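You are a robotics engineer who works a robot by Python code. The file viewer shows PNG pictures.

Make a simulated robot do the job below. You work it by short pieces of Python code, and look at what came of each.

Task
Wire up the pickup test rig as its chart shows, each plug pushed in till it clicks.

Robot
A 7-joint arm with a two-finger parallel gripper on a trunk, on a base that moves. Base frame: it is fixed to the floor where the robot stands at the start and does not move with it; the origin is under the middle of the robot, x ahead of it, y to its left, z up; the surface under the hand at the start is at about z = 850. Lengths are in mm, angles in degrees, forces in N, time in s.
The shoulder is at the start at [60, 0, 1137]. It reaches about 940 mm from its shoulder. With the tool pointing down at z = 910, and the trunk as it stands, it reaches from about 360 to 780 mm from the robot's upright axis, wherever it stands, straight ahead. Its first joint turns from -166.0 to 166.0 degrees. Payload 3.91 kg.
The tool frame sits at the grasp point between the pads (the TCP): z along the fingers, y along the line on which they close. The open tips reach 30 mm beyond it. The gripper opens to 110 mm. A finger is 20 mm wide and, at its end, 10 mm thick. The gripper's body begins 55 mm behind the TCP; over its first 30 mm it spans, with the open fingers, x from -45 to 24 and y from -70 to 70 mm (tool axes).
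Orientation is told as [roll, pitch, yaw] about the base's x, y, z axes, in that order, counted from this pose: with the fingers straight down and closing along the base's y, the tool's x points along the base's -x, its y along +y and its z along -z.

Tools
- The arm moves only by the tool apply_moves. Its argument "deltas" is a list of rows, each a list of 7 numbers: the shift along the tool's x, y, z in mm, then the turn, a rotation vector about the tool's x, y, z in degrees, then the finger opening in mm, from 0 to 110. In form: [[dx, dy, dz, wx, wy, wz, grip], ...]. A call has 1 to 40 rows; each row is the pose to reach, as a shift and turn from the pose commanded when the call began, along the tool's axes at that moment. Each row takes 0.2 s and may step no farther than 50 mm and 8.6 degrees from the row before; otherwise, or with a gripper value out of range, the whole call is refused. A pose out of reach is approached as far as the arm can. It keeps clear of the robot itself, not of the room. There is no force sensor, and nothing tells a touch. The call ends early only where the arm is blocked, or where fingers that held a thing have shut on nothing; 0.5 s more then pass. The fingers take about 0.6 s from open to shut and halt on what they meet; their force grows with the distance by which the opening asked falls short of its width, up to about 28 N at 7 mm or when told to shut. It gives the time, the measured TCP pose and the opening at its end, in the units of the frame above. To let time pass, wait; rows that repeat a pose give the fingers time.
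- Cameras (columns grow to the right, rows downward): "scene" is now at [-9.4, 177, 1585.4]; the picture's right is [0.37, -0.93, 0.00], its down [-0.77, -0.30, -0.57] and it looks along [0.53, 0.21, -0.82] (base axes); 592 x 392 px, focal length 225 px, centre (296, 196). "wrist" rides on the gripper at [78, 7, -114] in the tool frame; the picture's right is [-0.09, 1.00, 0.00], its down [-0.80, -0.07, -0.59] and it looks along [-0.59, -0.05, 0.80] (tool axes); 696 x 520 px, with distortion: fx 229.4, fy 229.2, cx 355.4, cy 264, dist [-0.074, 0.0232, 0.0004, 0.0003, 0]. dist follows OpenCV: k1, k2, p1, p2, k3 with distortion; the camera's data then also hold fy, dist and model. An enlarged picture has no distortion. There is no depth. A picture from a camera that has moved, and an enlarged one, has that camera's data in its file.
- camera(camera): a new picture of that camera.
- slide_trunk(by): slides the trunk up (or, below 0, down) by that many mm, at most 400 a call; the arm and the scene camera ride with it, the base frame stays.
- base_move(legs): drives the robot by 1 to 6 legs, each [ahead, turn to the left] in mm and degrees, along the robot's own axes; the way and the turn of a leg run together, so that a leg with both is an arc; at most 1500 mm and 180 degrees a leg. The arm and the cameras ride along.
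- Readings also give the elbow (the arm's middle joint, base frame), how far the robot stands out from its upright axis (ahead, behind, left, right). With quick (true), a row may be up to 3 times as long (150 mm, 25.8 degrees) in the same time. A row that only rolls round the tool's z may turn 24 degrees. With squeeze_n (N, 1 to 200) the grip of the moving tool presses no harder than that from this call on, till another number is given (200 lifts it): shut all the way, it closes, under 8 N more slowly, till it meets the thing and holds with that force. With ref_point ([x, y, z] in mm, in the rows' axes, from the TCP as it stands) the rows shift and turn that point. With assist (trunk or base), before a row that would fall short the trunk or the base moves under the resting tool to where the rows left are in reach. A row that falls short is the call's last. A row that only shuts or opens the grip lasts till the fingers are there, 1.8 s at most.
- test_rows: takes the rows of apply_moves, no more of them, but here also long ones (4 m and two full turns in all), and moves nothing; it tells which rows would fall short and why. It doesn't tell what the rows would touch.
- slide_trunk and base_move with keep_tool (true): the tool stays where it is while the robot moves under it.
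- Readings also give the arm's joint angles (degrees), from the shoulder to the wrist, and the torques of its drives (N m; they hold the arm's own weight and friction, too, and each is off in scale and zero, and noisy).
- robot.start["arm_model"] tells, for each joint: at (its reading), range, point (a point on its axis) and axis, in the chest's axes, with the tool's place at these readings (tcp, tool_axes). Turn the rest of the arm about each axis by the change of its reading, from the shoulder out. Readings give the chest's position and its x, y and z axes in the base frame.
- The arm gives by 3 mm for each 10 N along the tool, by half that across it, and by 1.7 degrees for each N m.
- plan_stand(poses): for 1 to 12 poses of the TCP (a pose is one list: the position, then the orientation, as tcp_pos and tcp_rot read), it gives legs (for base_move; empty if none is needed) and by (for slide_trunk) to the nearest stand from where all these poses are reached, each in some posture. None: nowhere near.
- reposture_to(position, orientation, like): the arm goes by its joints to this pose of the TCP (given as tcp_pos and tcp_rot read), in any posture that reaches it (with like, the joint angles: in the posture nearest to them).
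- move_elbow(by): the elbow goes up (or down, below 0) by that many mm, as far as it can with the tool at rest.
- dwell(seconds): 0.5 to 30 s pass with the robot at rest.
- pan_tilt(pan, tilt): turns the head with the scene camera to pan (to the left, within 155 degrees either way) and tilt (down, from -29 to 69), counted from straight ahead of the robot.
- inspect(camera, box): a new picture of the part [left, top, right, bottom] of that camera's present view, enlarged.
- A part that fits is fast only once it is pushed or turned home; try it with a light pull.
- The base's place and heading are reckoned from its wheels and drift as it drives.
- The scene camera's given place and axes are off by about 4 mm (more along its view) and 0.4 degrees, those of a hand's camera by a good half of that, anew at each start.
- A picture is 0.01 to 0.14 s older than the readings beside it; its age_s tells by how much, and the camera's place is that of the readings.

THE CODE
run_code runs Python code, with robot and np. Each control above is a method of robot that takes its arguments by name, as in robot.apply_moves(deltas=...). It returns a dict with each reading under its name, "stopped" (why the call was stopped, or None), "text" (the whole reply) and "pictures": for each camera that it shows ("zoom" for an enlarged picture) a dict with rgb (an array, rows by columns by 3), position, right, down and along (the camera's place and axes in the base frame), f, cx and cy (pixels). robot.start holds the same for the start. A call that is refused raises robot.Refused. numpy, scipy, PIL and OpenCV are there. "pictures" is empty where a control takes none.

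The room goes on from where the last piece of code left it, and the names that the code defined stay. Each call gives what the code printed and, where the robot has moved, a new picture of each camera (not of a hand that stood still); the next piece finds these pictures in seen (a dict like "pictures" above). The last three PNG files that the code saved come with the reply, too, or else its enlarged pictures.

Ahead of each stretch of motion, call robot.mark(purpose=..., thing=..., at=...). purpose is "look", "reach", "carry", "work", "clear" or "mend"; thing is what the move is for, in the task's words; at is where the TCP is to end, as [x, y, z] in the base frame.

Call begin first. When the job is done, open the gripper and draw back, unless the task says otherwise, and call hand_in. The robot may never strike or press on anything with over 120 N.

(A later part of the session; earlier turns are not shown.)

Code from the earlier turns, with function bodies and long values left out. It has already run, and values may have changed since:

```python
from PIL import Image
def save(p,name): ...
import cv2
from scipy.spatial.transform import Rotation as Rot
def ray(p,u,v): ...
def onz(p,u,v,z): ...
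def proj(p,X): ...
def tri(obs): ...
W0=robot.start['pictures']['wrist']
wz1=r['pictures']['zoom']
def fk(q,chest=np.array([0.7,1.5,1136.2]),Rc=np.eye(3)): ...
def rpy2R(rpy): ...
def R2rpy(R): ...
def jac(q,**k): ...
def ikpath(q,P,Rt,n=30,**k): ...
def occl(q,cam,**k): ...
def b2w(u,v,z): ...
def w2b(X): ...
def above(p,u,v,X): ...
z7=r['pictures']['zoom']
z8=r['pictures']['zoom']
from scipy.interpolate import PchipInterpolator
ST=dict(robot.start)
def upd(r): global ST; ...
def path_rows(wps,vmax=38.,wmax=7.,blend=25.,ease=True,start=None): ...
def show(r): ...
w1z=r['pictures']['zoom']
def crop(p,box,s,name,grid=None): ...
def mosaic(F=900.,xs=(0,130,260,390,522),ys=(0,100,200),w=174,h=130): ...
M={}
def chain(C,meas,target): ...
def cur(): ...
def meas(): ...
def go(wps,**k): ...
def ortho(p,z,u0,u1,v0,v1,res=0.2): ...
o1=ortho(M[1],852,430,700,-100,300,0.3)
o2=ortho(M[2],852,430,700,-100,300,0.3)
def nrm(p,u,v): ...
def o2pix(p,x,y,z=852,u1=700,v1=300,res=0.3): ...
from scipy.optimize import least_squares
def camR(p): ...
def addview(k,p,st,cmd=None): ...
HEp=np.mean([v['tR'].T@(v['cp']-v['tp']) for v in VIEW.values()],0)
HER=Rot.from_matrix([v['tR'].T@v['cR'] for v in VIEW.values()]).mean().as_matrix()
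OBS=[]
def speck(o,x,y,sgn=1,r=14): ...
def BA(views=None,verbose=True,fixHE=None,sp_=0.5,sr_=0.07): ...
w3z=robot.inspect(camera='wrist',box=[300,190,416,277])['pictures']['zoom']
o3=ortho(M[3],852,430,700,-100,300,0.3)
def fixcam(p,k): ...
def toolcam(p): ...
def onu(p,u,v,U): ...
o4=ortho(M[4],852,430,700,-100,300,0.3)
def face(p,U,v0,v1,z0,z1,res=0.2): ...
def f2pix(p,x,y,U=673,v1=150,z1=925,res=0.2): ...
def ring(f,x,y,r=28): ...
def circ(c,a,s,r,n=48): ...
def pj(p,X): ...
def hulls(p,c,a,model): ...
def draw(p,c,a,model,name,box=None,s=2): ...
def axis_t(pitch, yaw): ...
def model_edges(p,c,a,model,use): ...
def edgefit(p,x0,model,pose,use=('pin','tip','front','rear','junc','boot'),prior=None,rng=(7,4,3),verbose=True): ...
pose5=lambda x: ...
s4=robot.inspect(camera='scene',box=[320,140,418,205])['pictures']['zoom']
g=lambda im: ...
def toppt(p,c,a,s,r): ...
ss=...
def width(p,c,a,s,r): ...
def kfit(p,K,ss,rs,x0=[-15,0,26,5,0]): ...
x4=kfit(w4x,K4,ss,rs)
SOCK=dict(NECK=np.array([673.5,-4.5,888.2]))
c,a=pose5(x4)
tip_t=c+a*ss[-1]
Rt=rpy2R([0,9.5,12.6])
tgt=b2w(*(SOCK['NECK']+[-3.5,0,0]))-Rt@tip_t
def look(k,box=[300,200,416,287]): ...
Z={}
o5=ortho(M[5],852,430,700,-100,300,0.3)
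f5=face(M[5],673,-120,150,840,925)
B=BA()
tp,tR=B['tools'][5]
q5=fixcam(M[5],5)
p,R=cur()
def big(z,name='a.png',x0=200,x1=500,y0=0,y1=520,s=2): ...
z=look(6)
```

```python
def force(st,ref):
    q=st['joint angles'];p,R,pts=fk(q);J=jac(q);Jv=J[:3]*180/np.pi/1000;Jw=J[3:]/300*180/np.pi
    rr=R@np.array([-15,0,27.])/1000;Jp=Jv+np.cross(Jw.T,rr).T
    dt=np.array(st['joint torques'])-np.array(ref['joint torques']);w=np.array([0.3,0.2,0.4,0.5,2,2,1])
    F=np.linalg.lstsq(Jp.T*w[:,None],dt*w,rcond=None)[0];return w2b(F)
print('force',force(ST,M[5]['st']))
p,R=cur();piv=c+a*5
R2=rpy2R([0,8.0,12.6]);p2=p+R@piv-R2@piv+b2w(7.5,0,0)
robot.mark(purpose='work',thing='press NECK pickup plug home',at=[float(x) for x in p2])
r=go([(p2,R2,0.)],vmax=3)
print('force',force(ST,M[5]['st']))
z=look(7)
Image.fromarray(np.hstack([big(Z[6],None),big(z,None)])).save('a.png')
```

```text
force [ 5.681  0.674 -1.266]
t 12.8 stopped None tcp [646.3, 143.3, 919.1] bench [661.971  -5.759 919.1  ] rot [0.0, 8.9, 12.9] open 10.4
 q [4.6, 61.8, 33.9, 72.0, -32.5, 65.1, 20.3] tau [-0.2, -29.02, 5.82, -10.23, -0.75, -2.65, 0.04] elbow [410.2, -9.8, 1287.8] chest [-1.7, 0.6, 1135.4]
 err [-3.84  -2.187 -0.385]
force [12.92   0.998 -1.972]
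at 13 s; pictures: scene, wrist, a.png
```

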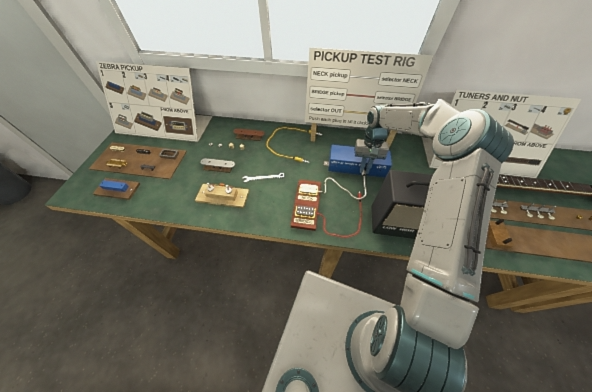

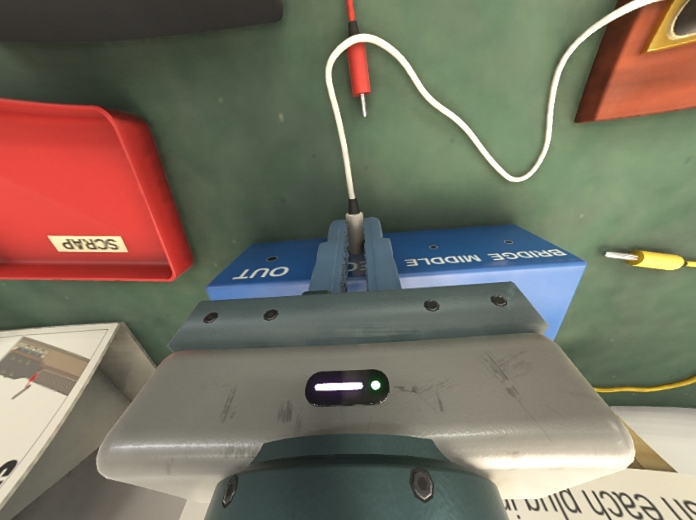

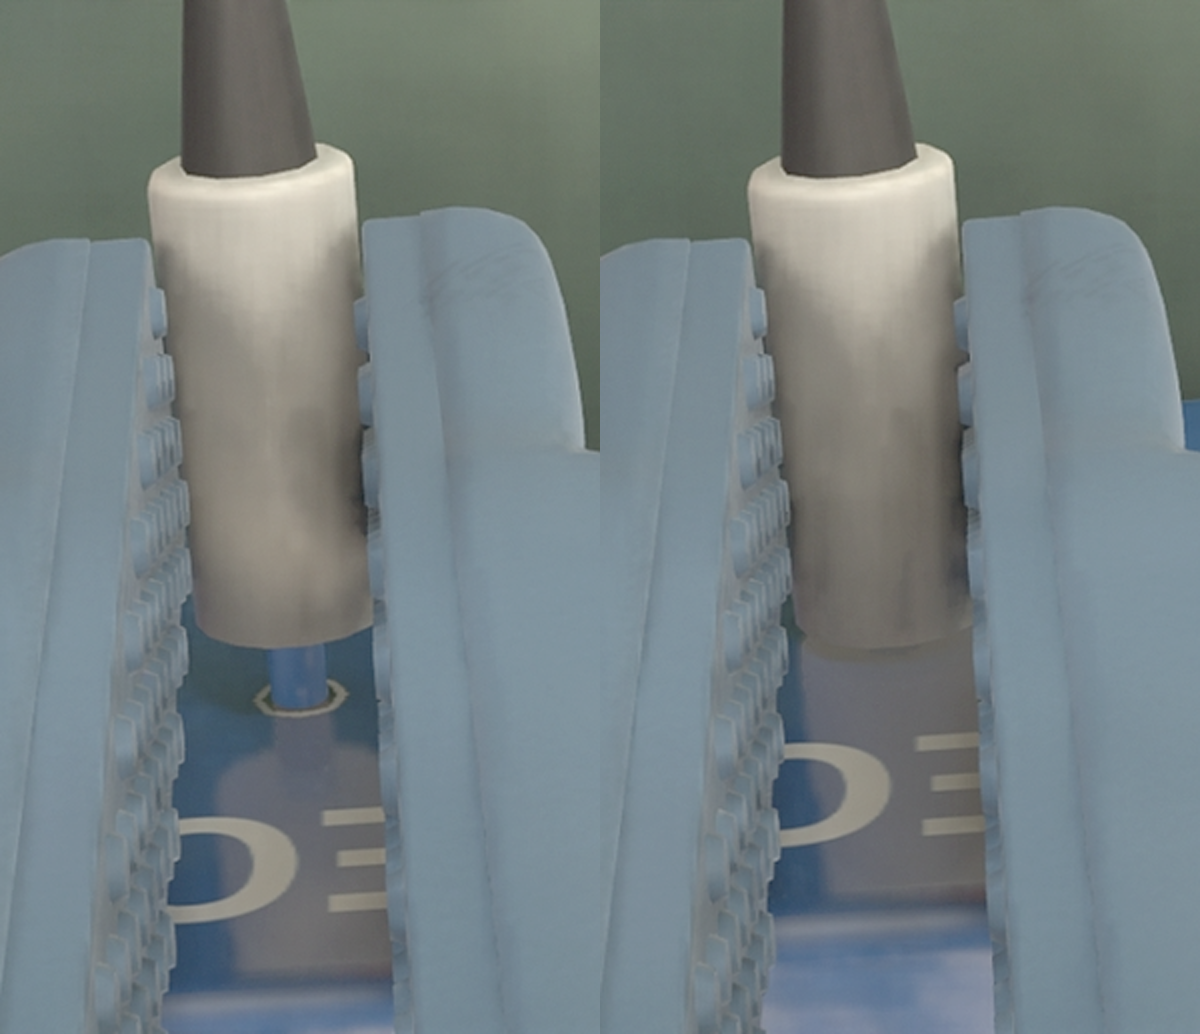

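```python
def autoobs(k,specks=True,rings=('BRIDGE','MIDDLE','OUT'),skip=()):
    OBS[:]=[o for o in OBS if o[0]!=k]
    p=M[k];tR0=camR(p)@HER.T;tp0=p['position']-tR0@HEp
    q=dict(p);Rc=tR0@B['he'][1];q.update(position=tp0+tR0@B['he'][0],right=Rc[:,0],down=Rc[:,1],along=Rc[:,2])
    o=ortho(q,B['zb'],430,700,-100,300,0.3);f=face(q,672.7,-120,150,840,925)
    for n,X in B['P'].items():
        b=w2b(X)
        if n in skip: continue
        if n.startswith('t_') and specks:
            x,y=int(round((300-b[1])/.3)),int(round((700-b[0])/.3));sg=-1 if n in('t_i','t_j','t_k') else 1;rr=14 if sg>0 else 11
            if not(rr<=x<o.shape[1]-rr and rr<=y<o.shape[0]-rr): continue
            pa=o[y-rr:y+rr+1,x-rr:x+rr+1].astype(float)
            if pa.sum(2).min()<30 or pa[...,1].std()>9 or np.median(pa[...,1]-pa[...,2])<5: continue
            x2,y2=speck(o,x,y,sg,rr)
            OBS.append((k,n,*nrm(q,*o2pix(q,x2,y2,z=B['zb'])),0.0007 if sg>0 else 0.001))
        elif n in rings:
            x,y=int(round((150-b[1])/.2)),int(round((925-889.3)/.2))
            for _ in range(2): x2,y2,rr=ring(f,x,y,r=30 if n=='OUT' else 24);x,y=int(round(x2)),int(round(y2))
            OBS.append((k,n,*nrm(q,*f2pix(q,x2,y2,U=672.7)),0.0004))
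    return o,f
autoobs(6);o,f=autoobs(7)
OBS.append((6,'NECK',*nrm(Z[6],200+301/2-.25,697/2-.25),0.0006))
B=BA()
for n in ('BRIDGE','MIDDLE','NECK','OUT'): print(n,w2b(B['P'][n]),B['sd'][n])
for k in (5,6,7):
    tp,tR=B['tools'][k];print(k,'tip',w2b(tp+tR@tip_t),'front',w2b(tp+tR@c))
zz=robot.inspect(camera='wrist',box=[300,215,416,302])['pictures']['zoom'];big(zz,'a.png',0,696,0,520,2)
s7=robot.inspect(camera='scene',box=[320,130,418,195])['pictures']['zoom'];crop(s7,(180,100,450,330),4,'s.png')
```

```text
HE [-1.375  0.455  1.169  0.024  0.098 -0.039] bench 850.9773225605248 +- 0.822614844645055 pad 1.0265883133892877 rms 0.6397558169127839
 view 0 [-0.085  0.078 -0.186 -0.01   0.038  0.057] tool [ 228.819  343.296 1238.594] vs cmd [-0.481 -0.004 -0.206]
 view 1 [ 0.887  0.1    0.3    0.04  -0.052 -0.018] tool [495.895 138.201 999.049] vs cmd [-0.539  0.915 -0.484]
 view 2 [-0.097  0.37   0.157 -0.018  0.001 -0.025] tool [552.238 170.59  916.421] vs cmd [-0.83   0.173  0.419]
 view 3 [-0.838 -0.146 -0.155 -0.02   0.033  0.052] tool [554.342 170.369 882.579] vs cmd [-0.504 -0.003  0.279]
 view 4 [-0.056  0.415  0.168  0.02  -0.037 -0.037] tool [604.3   136.98  935.165] vs cmd [-0.485  0.433  0.165]
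 view 5 [-0.251 -0.694 -0.708  0.078  0.044 -0.053] tool [628.839 141.229 919.175] vs cmd [-1.136  0.404  0.182]
 view 6 [ 0.216  0.276  0.293 -0.025 -0.032  0.05 ] tool [640.095 143.705 920.093] vs cmd [-3.521 -0.27   0.2  ]
 view 7 [ 0.257 -0.515  0.025 -0.066  0.025 -0.009] tool [644.597 144.7   920.   ] vs cmd [-5.543 -0.787  0.515]
 outlier (7, 't_j') [-3.369  5.363]
BRIDGE [671.756 105.925 890.765] [0.46  0.442 0.897]
MIDDLE [671.687  50.98  890.705] [0.461 0.333 0.901]
NECK [671.707  -3.958 890.573] [0.523 0.285 0.945]
OUT [671.54  -68.944 890.664] [0.551 0.355 0.919]
5 tip [669.025  -3.892 888.415] front [654.737  -3.968 888.28 ]
6 tip [680.433  -4.009 889.24 ] front [666.144  -4.092 889.159]
7 tip [685.423  -3.976 889.45 ] front [671.136  -4.063 889.193]
at 13 s; pictures: a.png, s.png
```

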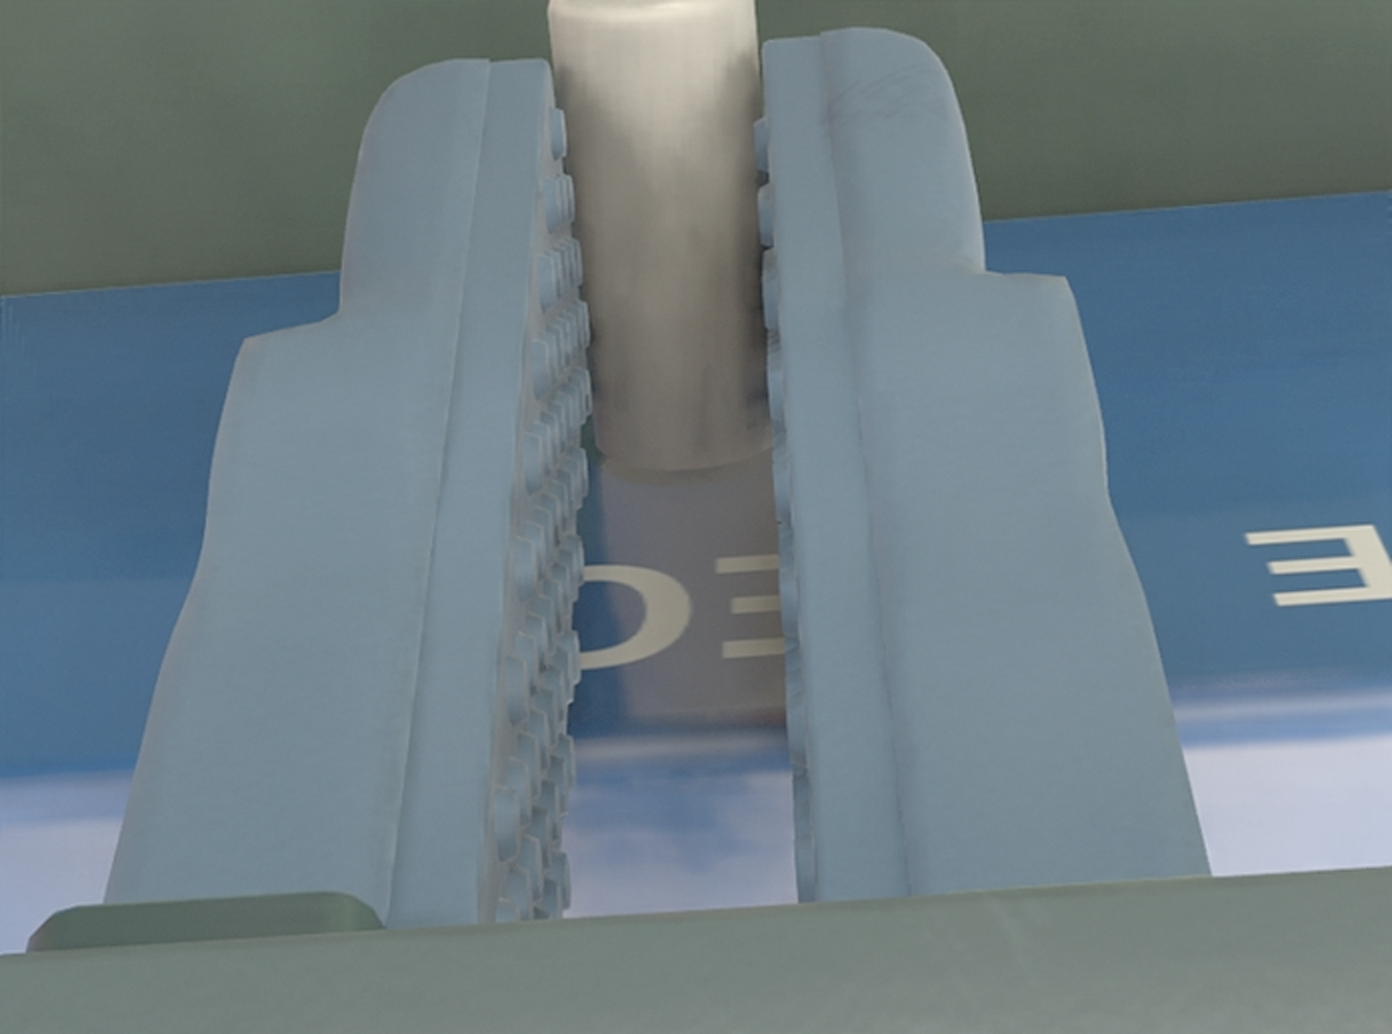

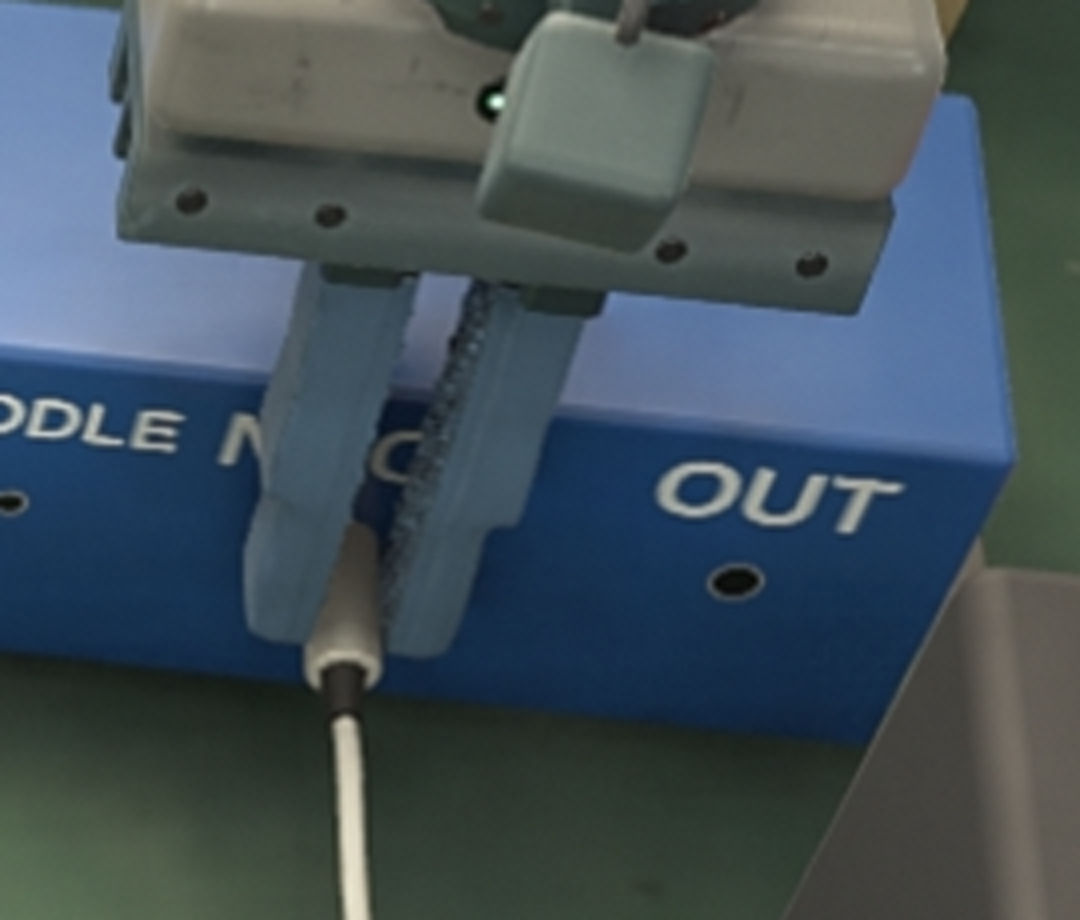

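```python
p,R=cur()
R2=rpy2R([0,6.8,12.6]);p2=p+R@piv-R2@piv+b2w(2.5,0,0)
robot.mark(purpose='work',thing='press NECK pickup plug home',at=[float(x) for x in p2])
r=go([(p2,R2,0.)],vmax=3)
print('force',force(ST,M[5]['st']))
z=look(8);autoobs(8,skip=('t_j',));autoobs(7,skip=('t_j',));B=BA(verbose=False)
for k in (6,7,8):
    tp,tR=B['tools'][k];print(k,'front',w2b(tp+tR@c),'tcp',w2b(tp),R2rpy(tR))
print(w2b(B['P']['NECK']))
Image.fromarray(np.hstack([big(Z[7],None),big(z,None)])).save('a.png')
```

```text
t 13.5 stopped None tcp [646.3, 143.3, 918.9] bench [661.971  -5.759 918.9  ] rot [0.0, 8.0, 12.9] open 10.9
 q [4.8, 61.5, 33.9, 72.8, -32.7, 63.8, 20.6] tau [-0.77, -28.16, 6.14, -11.25, -0.9, -3.6, 0.05] elbow [409.9, -8.3, 1291.4] chest [-2.2, 0.4, 1135.5]
 err [-5.657 -2.611 -0.243]
force [16.874  1.835 -4.334]
6 front [666.201  -4.232 889.083] tcp [656.049  -4.106 920.009] [-0.305  9.595 12.836]
7 front [671.183  -4.192 889.112] tcp [660.669  -4.146 919.917] [-0.16   8.924 12.878]
8 front [671.692  -4.138 889.085] tcp [660.687  -4.122 919.718] [-0.024  8.008 12.686]
[671.729  -4.102 890.555]
at 13 s; pictures: scene, wrist, a.png
```

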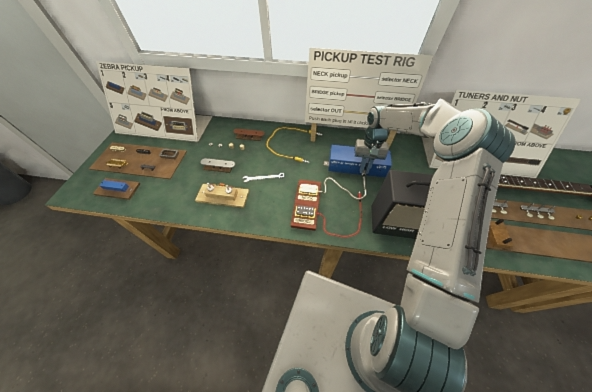

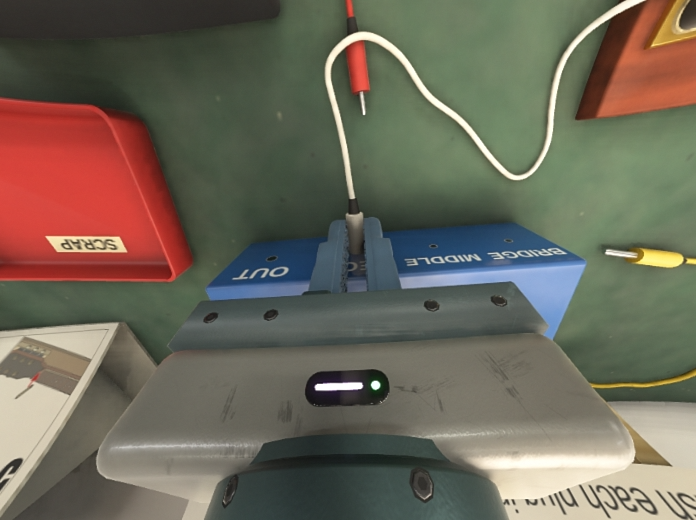

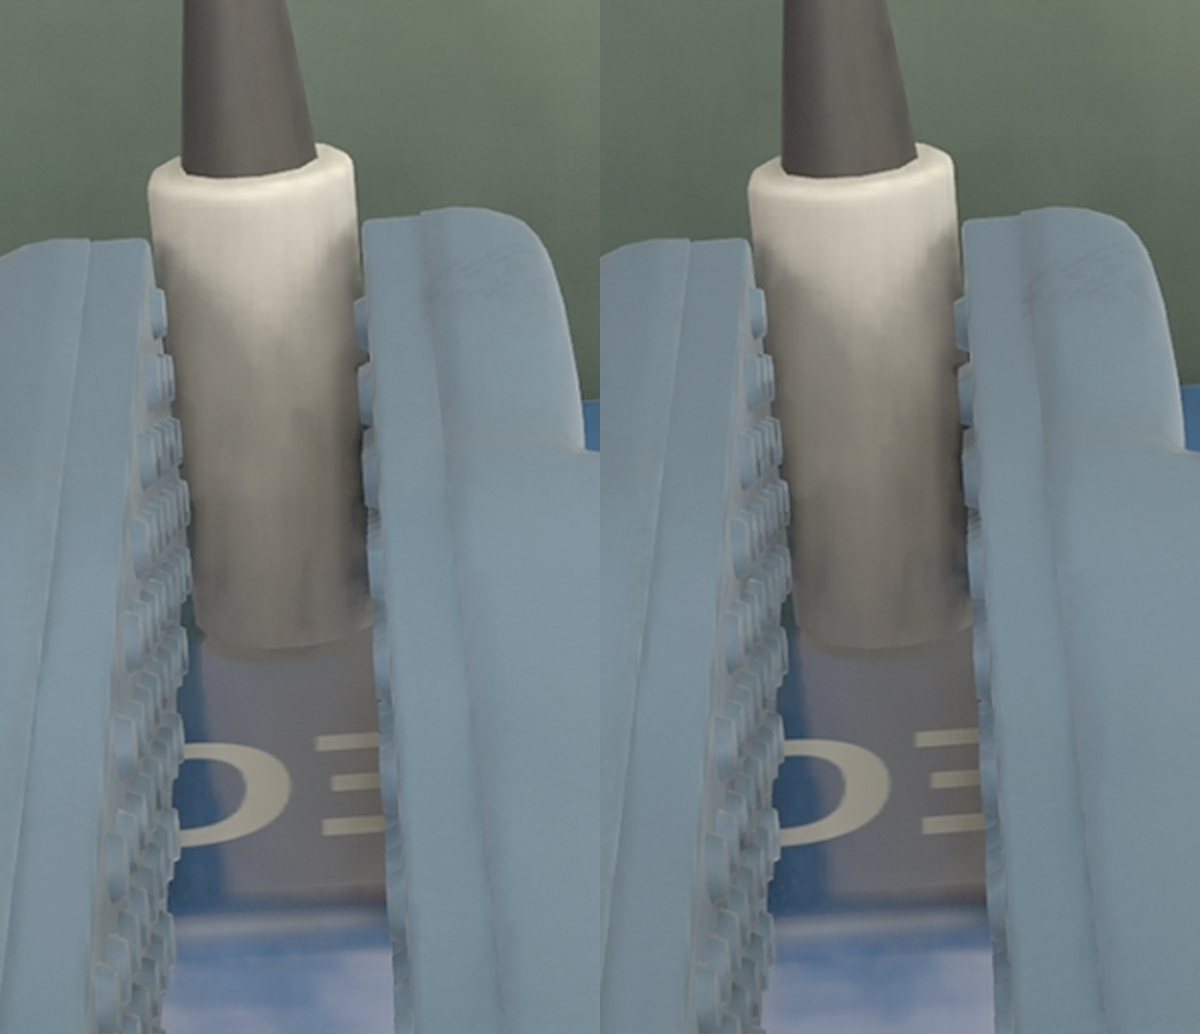

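```python
p,R=cur()
R2=rpy2R([0,4.8,12.6]);p2=p+R@piv-R2@piv+b2w(0.3,0,0)
robot.mark(purpose='work',thing='press NECK pickup plug home',at=[float(x) for x in p2])
r=go([(p2,R2,0.)],vmax=3)
print('force',force(ST,M[5]['st']))
z=look(9);autoobs(9,skip=('t_j',));B=BA(verbose=False)
for k in (7,8,9):
    tp,tR=B['tools'][k];print(k,'front',w2b(tp+tR@c),'tcp',w2b(tp),R2rpy(tR))
print(w2b(B['P']['NECK']))
Image.fromarray(np.hstack([big(Z[8],None),big(z,None)])).save('a.png')
```

```text
t 14.3 stopped None tcp [643.6, 143.8, 919.6] bench [659.453  -4.664 919.6  ] rot [0.0, 6.1, 12.6] open 10.9
 q [5.1, 60.4, 33.6, 74.9, -33.2, 61.0, 21.5] tau [-0.83, -28.06, 6.22, -11.6, -0.99, -3.78, -0.07] elbow [408.3, -11.7, 1293.5] chest [-2.2, 0.4, 1135.5]
 err [-7.633 -1.951  1.056]
force [17.846  1.878 -4.795]
7 front [671.266  -4.098 889.222] tcp [660.738  -4.052 920.023] [-0.165  8.899 12.898]
8 front [671.772  -4.042 889.202] tcp [660.748  -4.026 919.829] [-0.03   7.974 12.706]
9 front [672.444  -4.05  889.262] tcp [660.462  -3.927 919.526] [-0.138  6.169 12.474]
[671.815  -3.996 890.646]
at 14 s; pictures: scene, wrist, a.png
```

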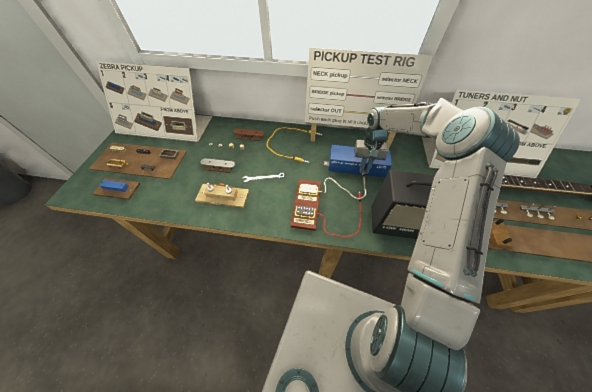

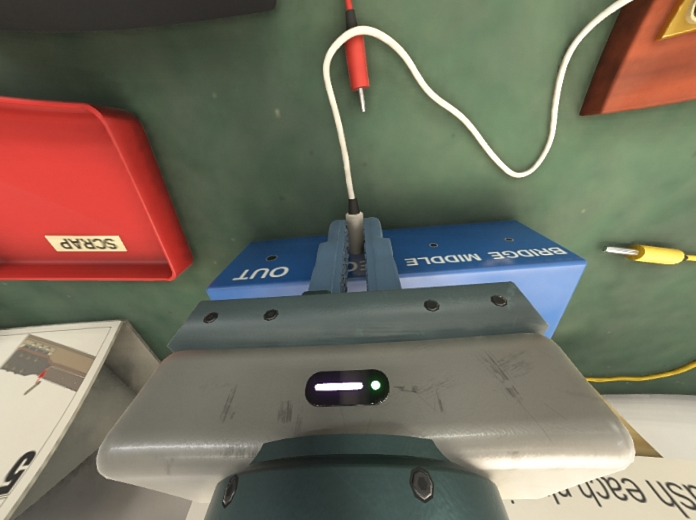

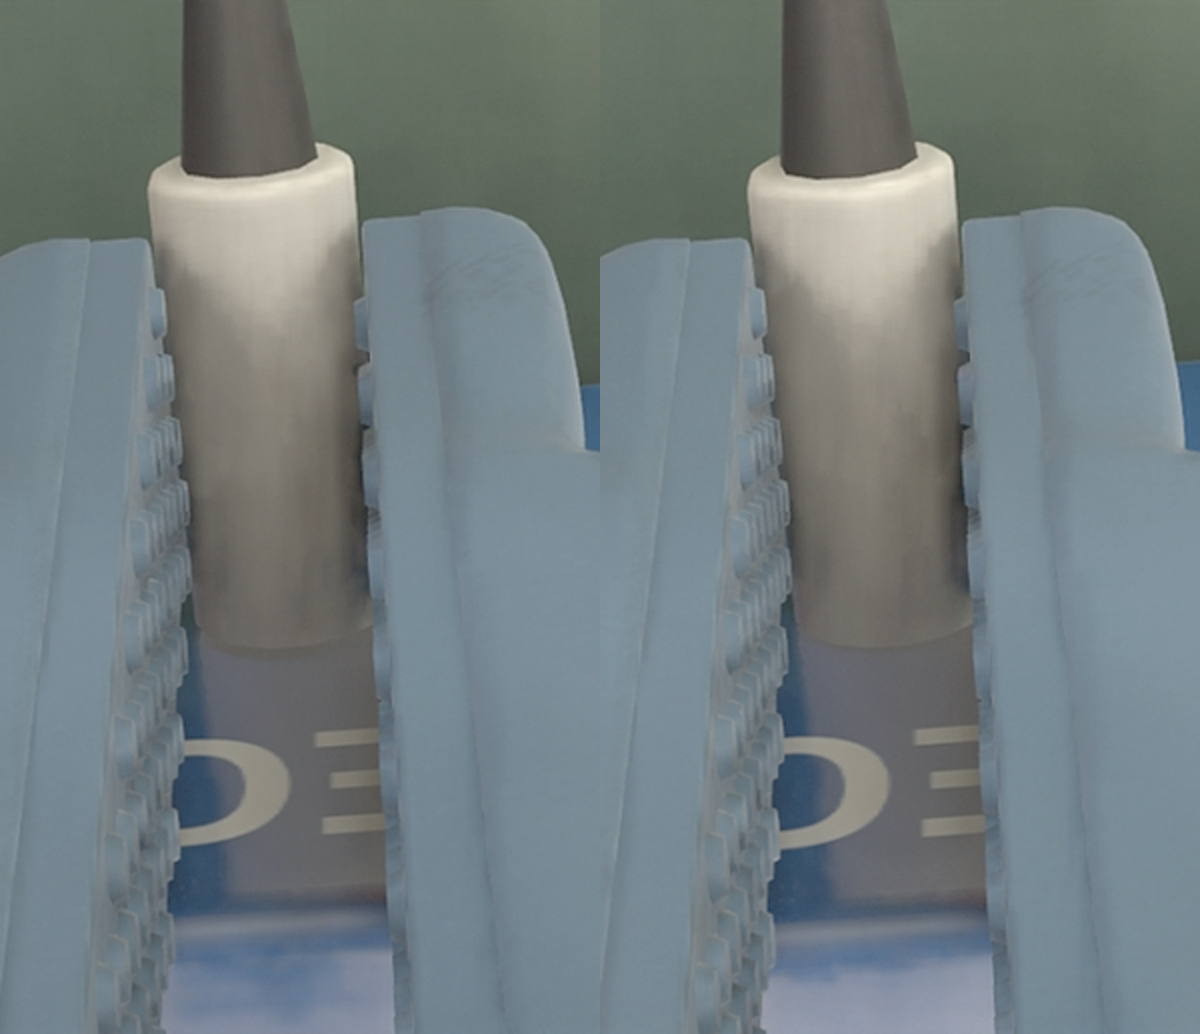

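```python
p,R=cur();tp,tR=B['tools'][9]
home_piv=tp+tR@piv
R2=rpy2R([0,7.0,12.6]);p2=home_piv-R2@piv+b2w(0.7-2.3,-0.4,-0.2)
print(w2b(p2-p))
robot.mark(purpose='work',thing='light pull on NECK pickup plug',at=[float(x) for x in p2])
r=go([(p2,R2,0.)],vmax=4)
print('force',force(ST,M[5]['st']))
z=look(10);autoobs(10,skip=('t_j',));B=BA(verbose=False)
for k in (8,9,10):
    tp,tR=B['tools'][k];print(k,'front',w2b(tp+tR@c),'tcp',w2b(tp),R2rpy(tR))
Image.fromarray(np.hstack([big(Z[9],None),big(z,None)])).save('a.png')
```

```text
[-8.032  0.045  1.025]
t 15.4 stopped None tcp [644.0, 143.9, 919.9] bench [659.865  -4.657 919.9  ] rot [-0.1, 6.8, 12.7] open 10.7
 q [5.1, 60.3, 33.6, 74.9, -32.9, 61.6, 21.4] tau [-0.5, -25.21, 4.5, -3.94, 0.43, 1.0, -0.04] elbow [406.2, -10.2, 1297.8] chest [-0.1, 0.3, 1135.0]
 err [ 0.603 -0.088  0.331]
force [-3.685  0.799 -1.599]
8 front [671.779  -3.955 889.203] tcp [660.776  -3.934 919.837] [-0.04   8.013 12.704]
9 front [672.449  -3.965 889.262] tcp [660.489  -3.838 919.535] [-0.146  6.209 12.473]
10 front [672.681  -3.874 889.131] tcp [660.912  -3.826 919.479] [-0.075  6.572 12.681]
at 15 s; pictures: scene, wrist, a.png
```

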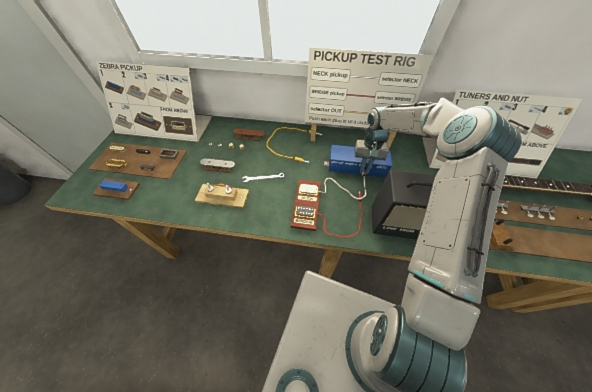

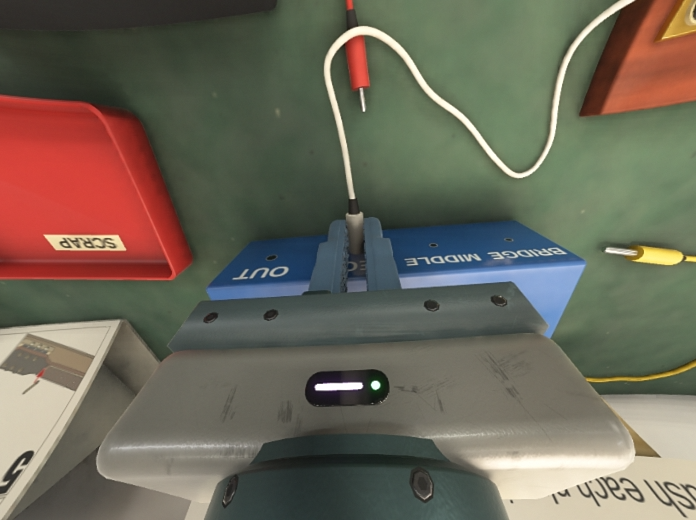

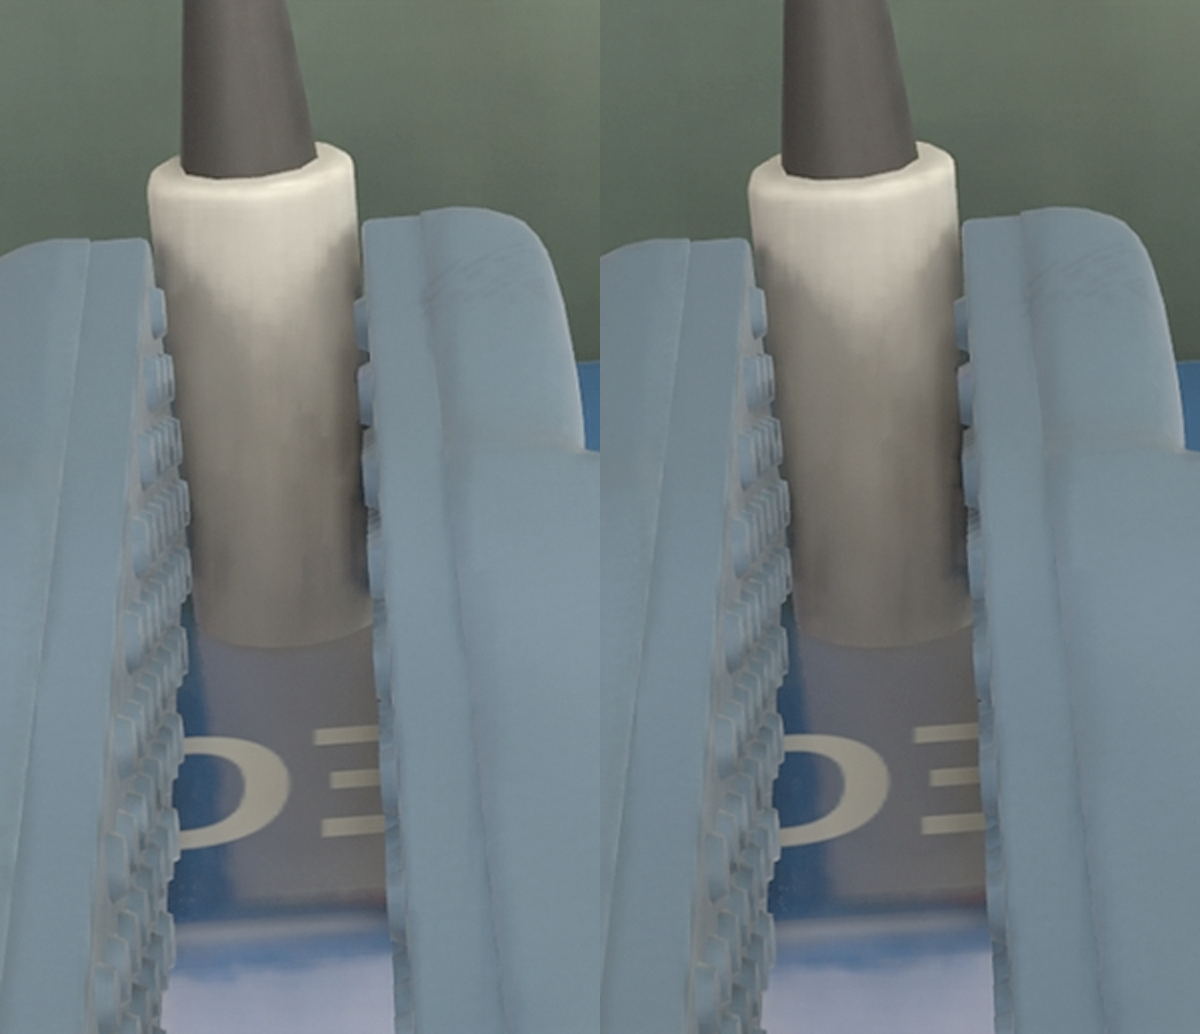

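```python
s10=robot.inspect(camera='scene',box=[300,160,398,225])['pictures']['zoom']
Image.fromarray(cv2.resize(np.asarray(s10['rgb']).astype(np.uint8),None,fx=2,fy=2,interpolation=cv2.INTER_CUBIC)).save('s.png')
q10=fixcam(M[10],10)
Image.fromarray(q10['rgb'][0:1100,900:2300]).save('m.png')
```

```text
at 15 s; pictures: s.png, m.png
```

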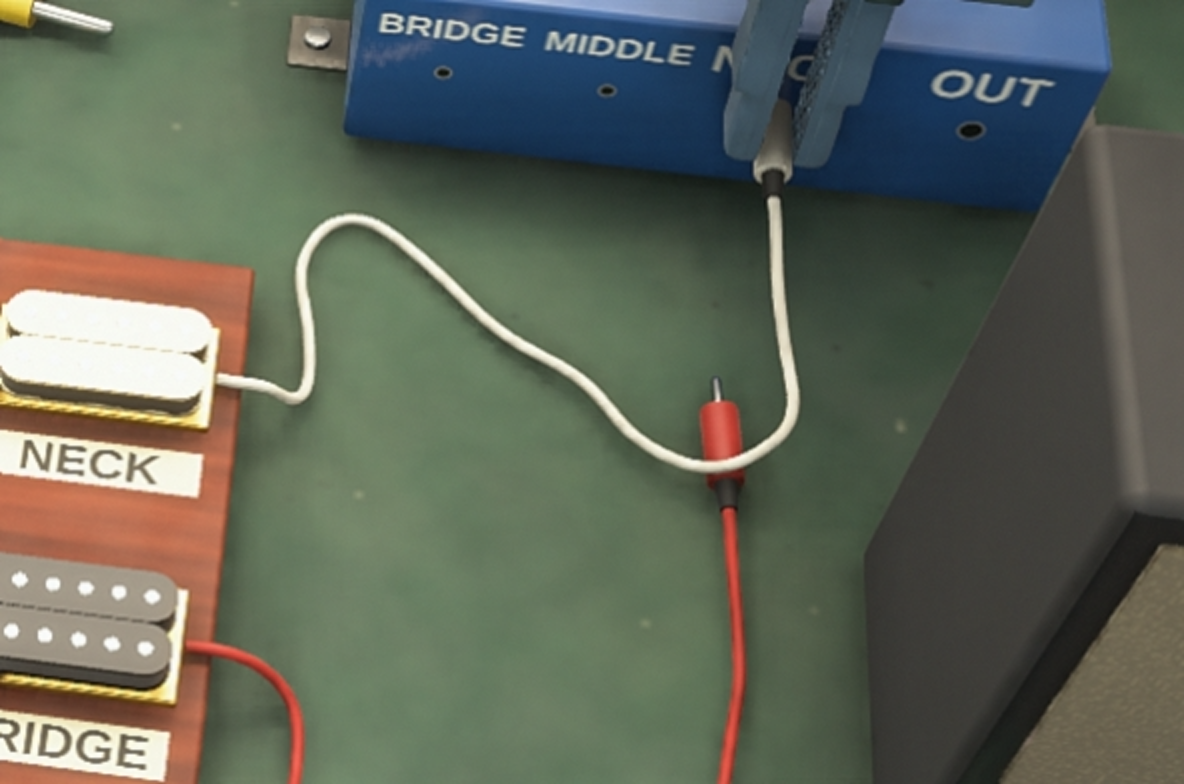

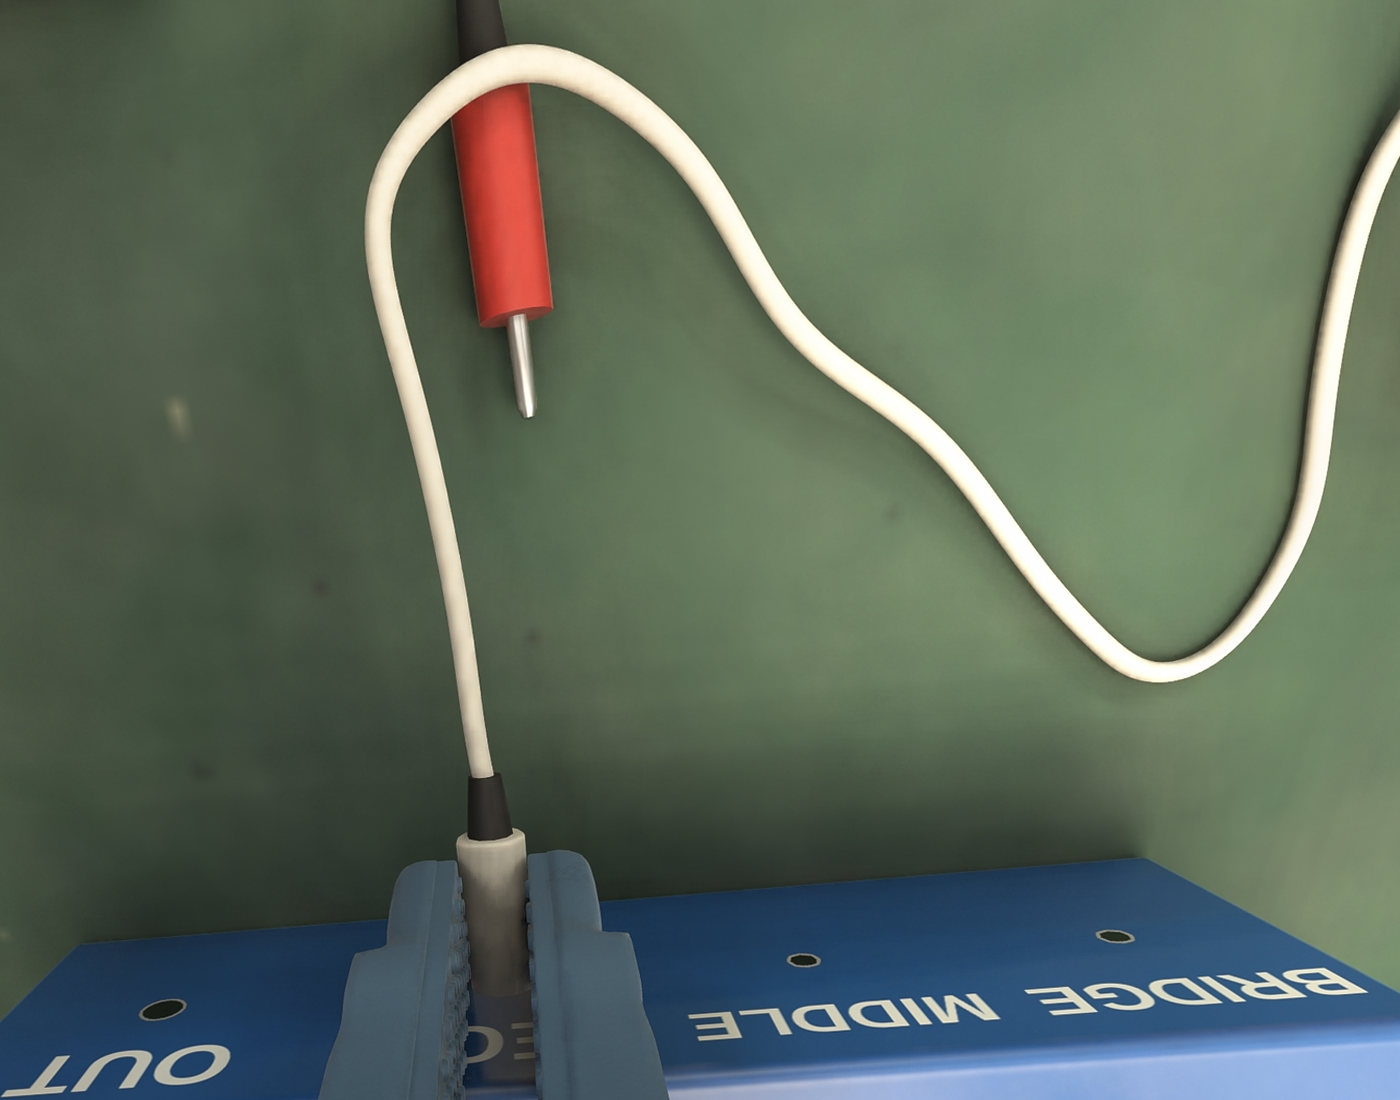

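```python
def calib(p,pts,show=True):
    R=camR(p)
    def mk(x):
        q=dict(p);Rc=Rot.from_rotvec(x[3:],degrees=True).as_matrix()@R;q.update(position=p['position']+x[:3],right=Rc[:,0],down=Rc[:,1],along=Rc[:,2]);return q
    s=least_squares(lambda x:np.r_[np.ravel([pj(mk(x),X)-np.array(uv) for X,uv in pts])/0.4,x[:3]/5,x[3:]/0.4],np.zeros(6))
    if show: print('calib',s.x,'res',np.round(s.fun[:-6]*0.4,1))
    return mk(s.x),s.x
h=lambda x,y:(x/2-.25,y/2-.25)
P=B['P']
s10c,SC=calib(s10,[(P['BRIDGE'],h(443,72.5)),(P['MIDDLE'],h(607,90.5)),(P['OUT'],h(971,130.5)),(P['t_b'],h(900,427)),(P['t_c'],h(359,495)),(P['t_d'],h(646,623)),(P['t_e'],h(177,126)),(P['t_g'],h(815,611))])
def scfix(p):
    q=dict(p);Rc=Rot.from_rotvec(SC[3:],degrees=True).as_matrix()@camR(p);q.update(position=p['position']+SC[:3],right=Rc[:,0],down=Rc[:,1],along=Rc[:,2]);return q
def curve3d(pa,A,pb,Bc,zr=(850,900)):
    Bc=np.array(Bc,float);t=np.arange(len(Bc));tt=np.linspace(0,len(Bc)-1,600);Bd=PchipInterpolator(t,Bc)(tt);out=[]
    for u,v in A:
        X=np.array([onz(pa,u,v,z) for z in np.arange(*zr,0.25)]);d=np.linalg.norm(pj(pb,X)[:,None]-Bd[None],axis=2).min(1);out.append(w2b(X[d.argmin()]))
    return np.array(out)
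A=[(900+x,y) for x,y in [(481,770),(455,600),(425,450),(392,330),(378,230),(400,150),(450,93),(520,64),(600,88),(680,148),(740,240),(820,350),(930,440)]]
Bc=[h(*x) for x in [(774,198),(777,280),(786,345),(793,400),(782,435),(745,459),(710,466),(665,456),(625,426),(580,378),(510,337),(450,280)]]
print(curve3d(q10,A,s10c,Bc))
q1=fixcam(w1z,1)
print('red tip',w2b(tri([(q10,900+528.5,415),(fixcam(w3z,3),69,337),(fixcam(wz1,0),211.5,458)])[0]),w2b(onz(q10,900+528.5,415,857.5)),w2b(onz(q10,900+516.5,317,857.5)),w2b(onz(fixcam(M[4],4),*o2pix(M[4],989,568.5),857.5)))
# amp
z8c=scfix(z8)
print('amp foot',w2b(onz(z8c,78,338,851)),w2b(onz(z8c,73,213,851)),w2b(onz(fixcam(M[2],2),*o2pix(M[2],1133,700),851)),w2b(onz(fixcam(M[4],4),*o2pix(M[4],1200,587),851)))
for zt in (1030,1040): print(zt,w2b(onz(z8c,160,46,zt)),w2b(onz(z8c,173,193,zt)),w2b(onz(z8c,500,230,zt)))
```

```text
calib [ 4.135  3.025 -4.228  0.075  0.242 -0.171] res [ 0.2  0.   0.1  0.1  0.  -0.   0.3  0.   0.1 -0.2  0.1  0.1 -0.4  0.2 -0.6 -0.2]
[[633.304  -4.273 887.75 ]
 [607.732  -6.028 882.   ]
 [587.252  -8.339 879.75 ]
 [571.808 -11.601 874.75 ]
 [560.263 -12.018 873.5  ]
 [557.886  -6.356 894.25 ]
 [545.463  -0.357 867.25 ]
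 [542.596   9.652 864.25 ]
 [545.123  20.999 861.   ]
 [552.268  32.667 859.75 ]
 [563.361  42.188 858.5  ]
 [578.214  55.92  857.5  ]
 [592.248  76.543 854.75 ]]
red tip [582.545   8.091 857.24 ] [582.545   8.049 857.5  ] [569.364   7.08  857.5  ] [531.124   4.104 857.5  ]
amp foot [409.659 -39.12  851.   ] [523.206 -39.741 851.   ] [491.211 -39.249 851.   ] [525.209 -59.221 851.   ]
1030 [ 551.48   -52.008 1030.   ] [ 427.915  -49.651 1030.   ] [ 429.596 -246.067 1030.   ]
1040 [ 542.116  -47.861 1040.   ] [ 420.793  -45.546 1040.   ] [ 422.443 -238.399 1040.   ]
at 15 s; pictures: none, as the robot has not moved
```

```python
def intool(p,k):
    tp,tR=B['tools'][k];q=dict(p);q.update(position=tR.T@(p['position']-tp),right=tR.T@p['right'],down=tR.T@p['down'],along=tR.T@p['along']);return q
Wt=toolcam(W0);a0=intool(scfix(z7),0);a7=intool(scfix(s7),7);a4=intool(scfix(s4),4)
print('LED',tri([(Wt,376,384),(a0,241,220),(a7,304,125),(a4,200+440/4,60+237/4)]))
print('screw',tri([(Wt,210,318),(a0,419,236),(a7,180+811/4,100+265/4)]))
def ont(p,u,v,i,val):
    o,d=ray(p,u,v);return o+d*(val-o[i])/d[i]
print('body',ont(Wt,98,462,0,24),ont(Wt,632,455,0,24),ont(Wt,160,365,0,24),ont(Wt,200,301,2,-55),ont(Wt,513,282,2,-55))
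print('cam housing',tri([(a0,205,183),(a7,180+720/4,100+48/4)]),tri([(a0,72,228),(a7,180+478/4,100+218/4)]),tri([(a0,178,253),(a7,180+640/4,100+250/4)]))
for k,xys in [(1,[(1200,508),(1320,355)]),(2,[(1200,570),(1320,538)]),(3,[(1200,569),(1320,539)]),(4,[(1200,587),(1320,587)]),(5,[(1200,589),(1320,589)])]:
    q=fixcam(M[k],k);c_=w2b(q['position']);X=w2b(onz(q,*o2pix(M[k],*xys[1]),851));d=(X-c_)[:2];d/=np.linalg.norm(d);n=np.array([-d[1],d[0]])
    print(k,'cam',c_,'pt',X,'n',n,'off',n@c_[:2])
q=ikpath(ST['joint angles'],b2w(553.5,6,882.3),rpy2R([0,1,17.4]));print(q,[w2b(x) for x in fk(q)[2]])
zz=robot.inspect(camera='scene',box=[340,95,470,185])['pictures']['zoom']
```

```text
LED (array([ 44.489,   7.701, -95.718]), array([ 2.058, 15.496,  5.674,  8.825]))
screw (array([ 23.84 , -46.066, -64.546]), array([0.27 , 0.154, 0.197]))
body [  24.     -49.722 -101.501] [  24.      49.81  -102.124] [ 24.    -52.082 -81.39 ] [ 22.403 -56.086 -55.   ] [ 22.015  56.247 -55.   ]
cam housing (array([  75.78 ,   -8.984, -131.52 ]), array([2.47, 2.47])) (array([  99.324,   22.672, -120.066]), array([0.448, 0.448])) (array([  89.304,   -2.492, -109.833]), array([0.201, 0.201]))
1 cam [ 437.385   30.077 1112.169] pt [595.592 -95.63  851.   ] n [0.622 0.783] off 295.64636213800685
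2 cam [ 500.285   52.766 1029.652] pt [539.854 -95.299 851.   ] n [0.966 0.258] off 496.94675973554405
3 cam [502.239  53.086 995.66 ] pt [538.855 -95.329 851.   ] n [0.971 0.24 ] off 500.3336118687809
4 cam [ 542.747    4.475 1048.265] pt [525.227 -95.239 851.   ] n [ 0.985 -0.173] off 533.7840519816008
5 cam [ 587.203    3.485 1043.341] pt [524.231 -95.612 851.   ] n [ 0.844 -0.536] off 493.7359965282757
[  7.753  50.025  30.24  105.965 -40.669  36.463  30.448] [array([ 59.437, -12.388, 976.3  ]), array([  59.441,  -12.389, 1136.3  ]), array([ 141.138,  -43.337, 1209.538]), array([ 358.038, -105.199, 1355.443]), array([ 444.396,  -74.341, 1280.789]), array([ 557.067,    6.274, 1087.269]), array([ 555.849,    6.181, 1017.279])]
at 15 s; pictures: 212_zoom.png
```

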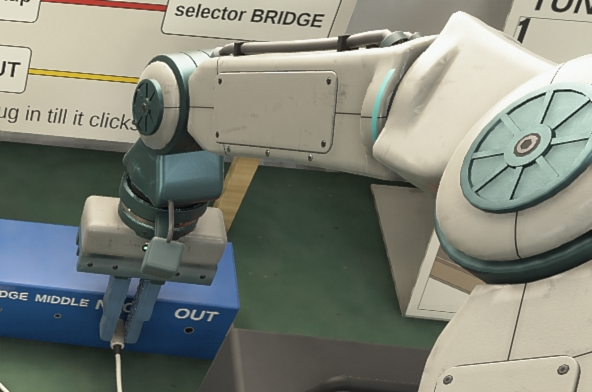

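```python
zarm=zz
def inl6(p,k,q7):
    q=intool(p,k);Rz=Rot.from_euler('z',q7,degrees=True).as_matrix()
    for key in ('position','right','down','along'): q[key]=Rz@q[key]
    return q
l0=inl6(scfix(z7),0,63.7);l10=inl6(scfix(zarm),10,21.4)
print(l0['position'],l10['position'])
print(tri([(l0,252,167),(l10,163,202)]),tri([(l0,363,110),(l10,221,195)]))
for zt in (-135,-145,-155):
    print(zt,ont(l0,252,167,2,zt),ont(l0,363,110,2,zt),ont(l10,163,202,2,zt),ont(l10,221,195,2,zt))
print('axis',[pj(l0,np.array([0,0,z_])) for z_ in (-115,-135,-205)],[pj(l10,np.array([0,0,z_])) for z_ in (-115,-135,-205)])
print('hub',ont(l10,143,107,0,0),ont(l10,143,107,2,-205))
d=(np.array([0,0,-205])-l10['position'])@l10['along'];print('mm/px',d/l10['f'])
crop(zarm,(60,30,300,300),4,'s.png')
```

```text
[ 250.005  136.865 -342.88 ] [ 584.794  418.134 -585.591]
(array([ 124.054,   85.363, -213.142]), array([1.859, 1.859])) (array([ 166.476,   83.432, -251.259]), array([2.314, 2.314]))
-135 [  51.869   53.683 -135.   ] [  54.595   17.217 -135.   ] [  24.269   15.46  -135.   ] [  24.888  -33.367 -135.   ]
-145 [  61.4     57.684 -145.   ] [  63.995   22.972 -145.   ] [  36.709   24.397 -145.   ] [  37.314  -23.347 -145.   ]
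-155 [  70.931   61.686 -155.   ] [  73.395   28.728 -155.   ] [  49.149   33.334 -155.   ] [  49.741  -13.327 -155.   ]
axis [array([310.595,  46.47 ]), array([300.415,  -4.432]), array([ 254.966, -231.685])] [array([160.576, 202.8  ]), array([167.54 , 181.695]), array([194.209, 100.865])]
hub [   0.      40.756 -204.711] [   0.443   41.042 -205.   ]
mm/px 0.7382963957040748
at 15 s; pictures: s.png
```

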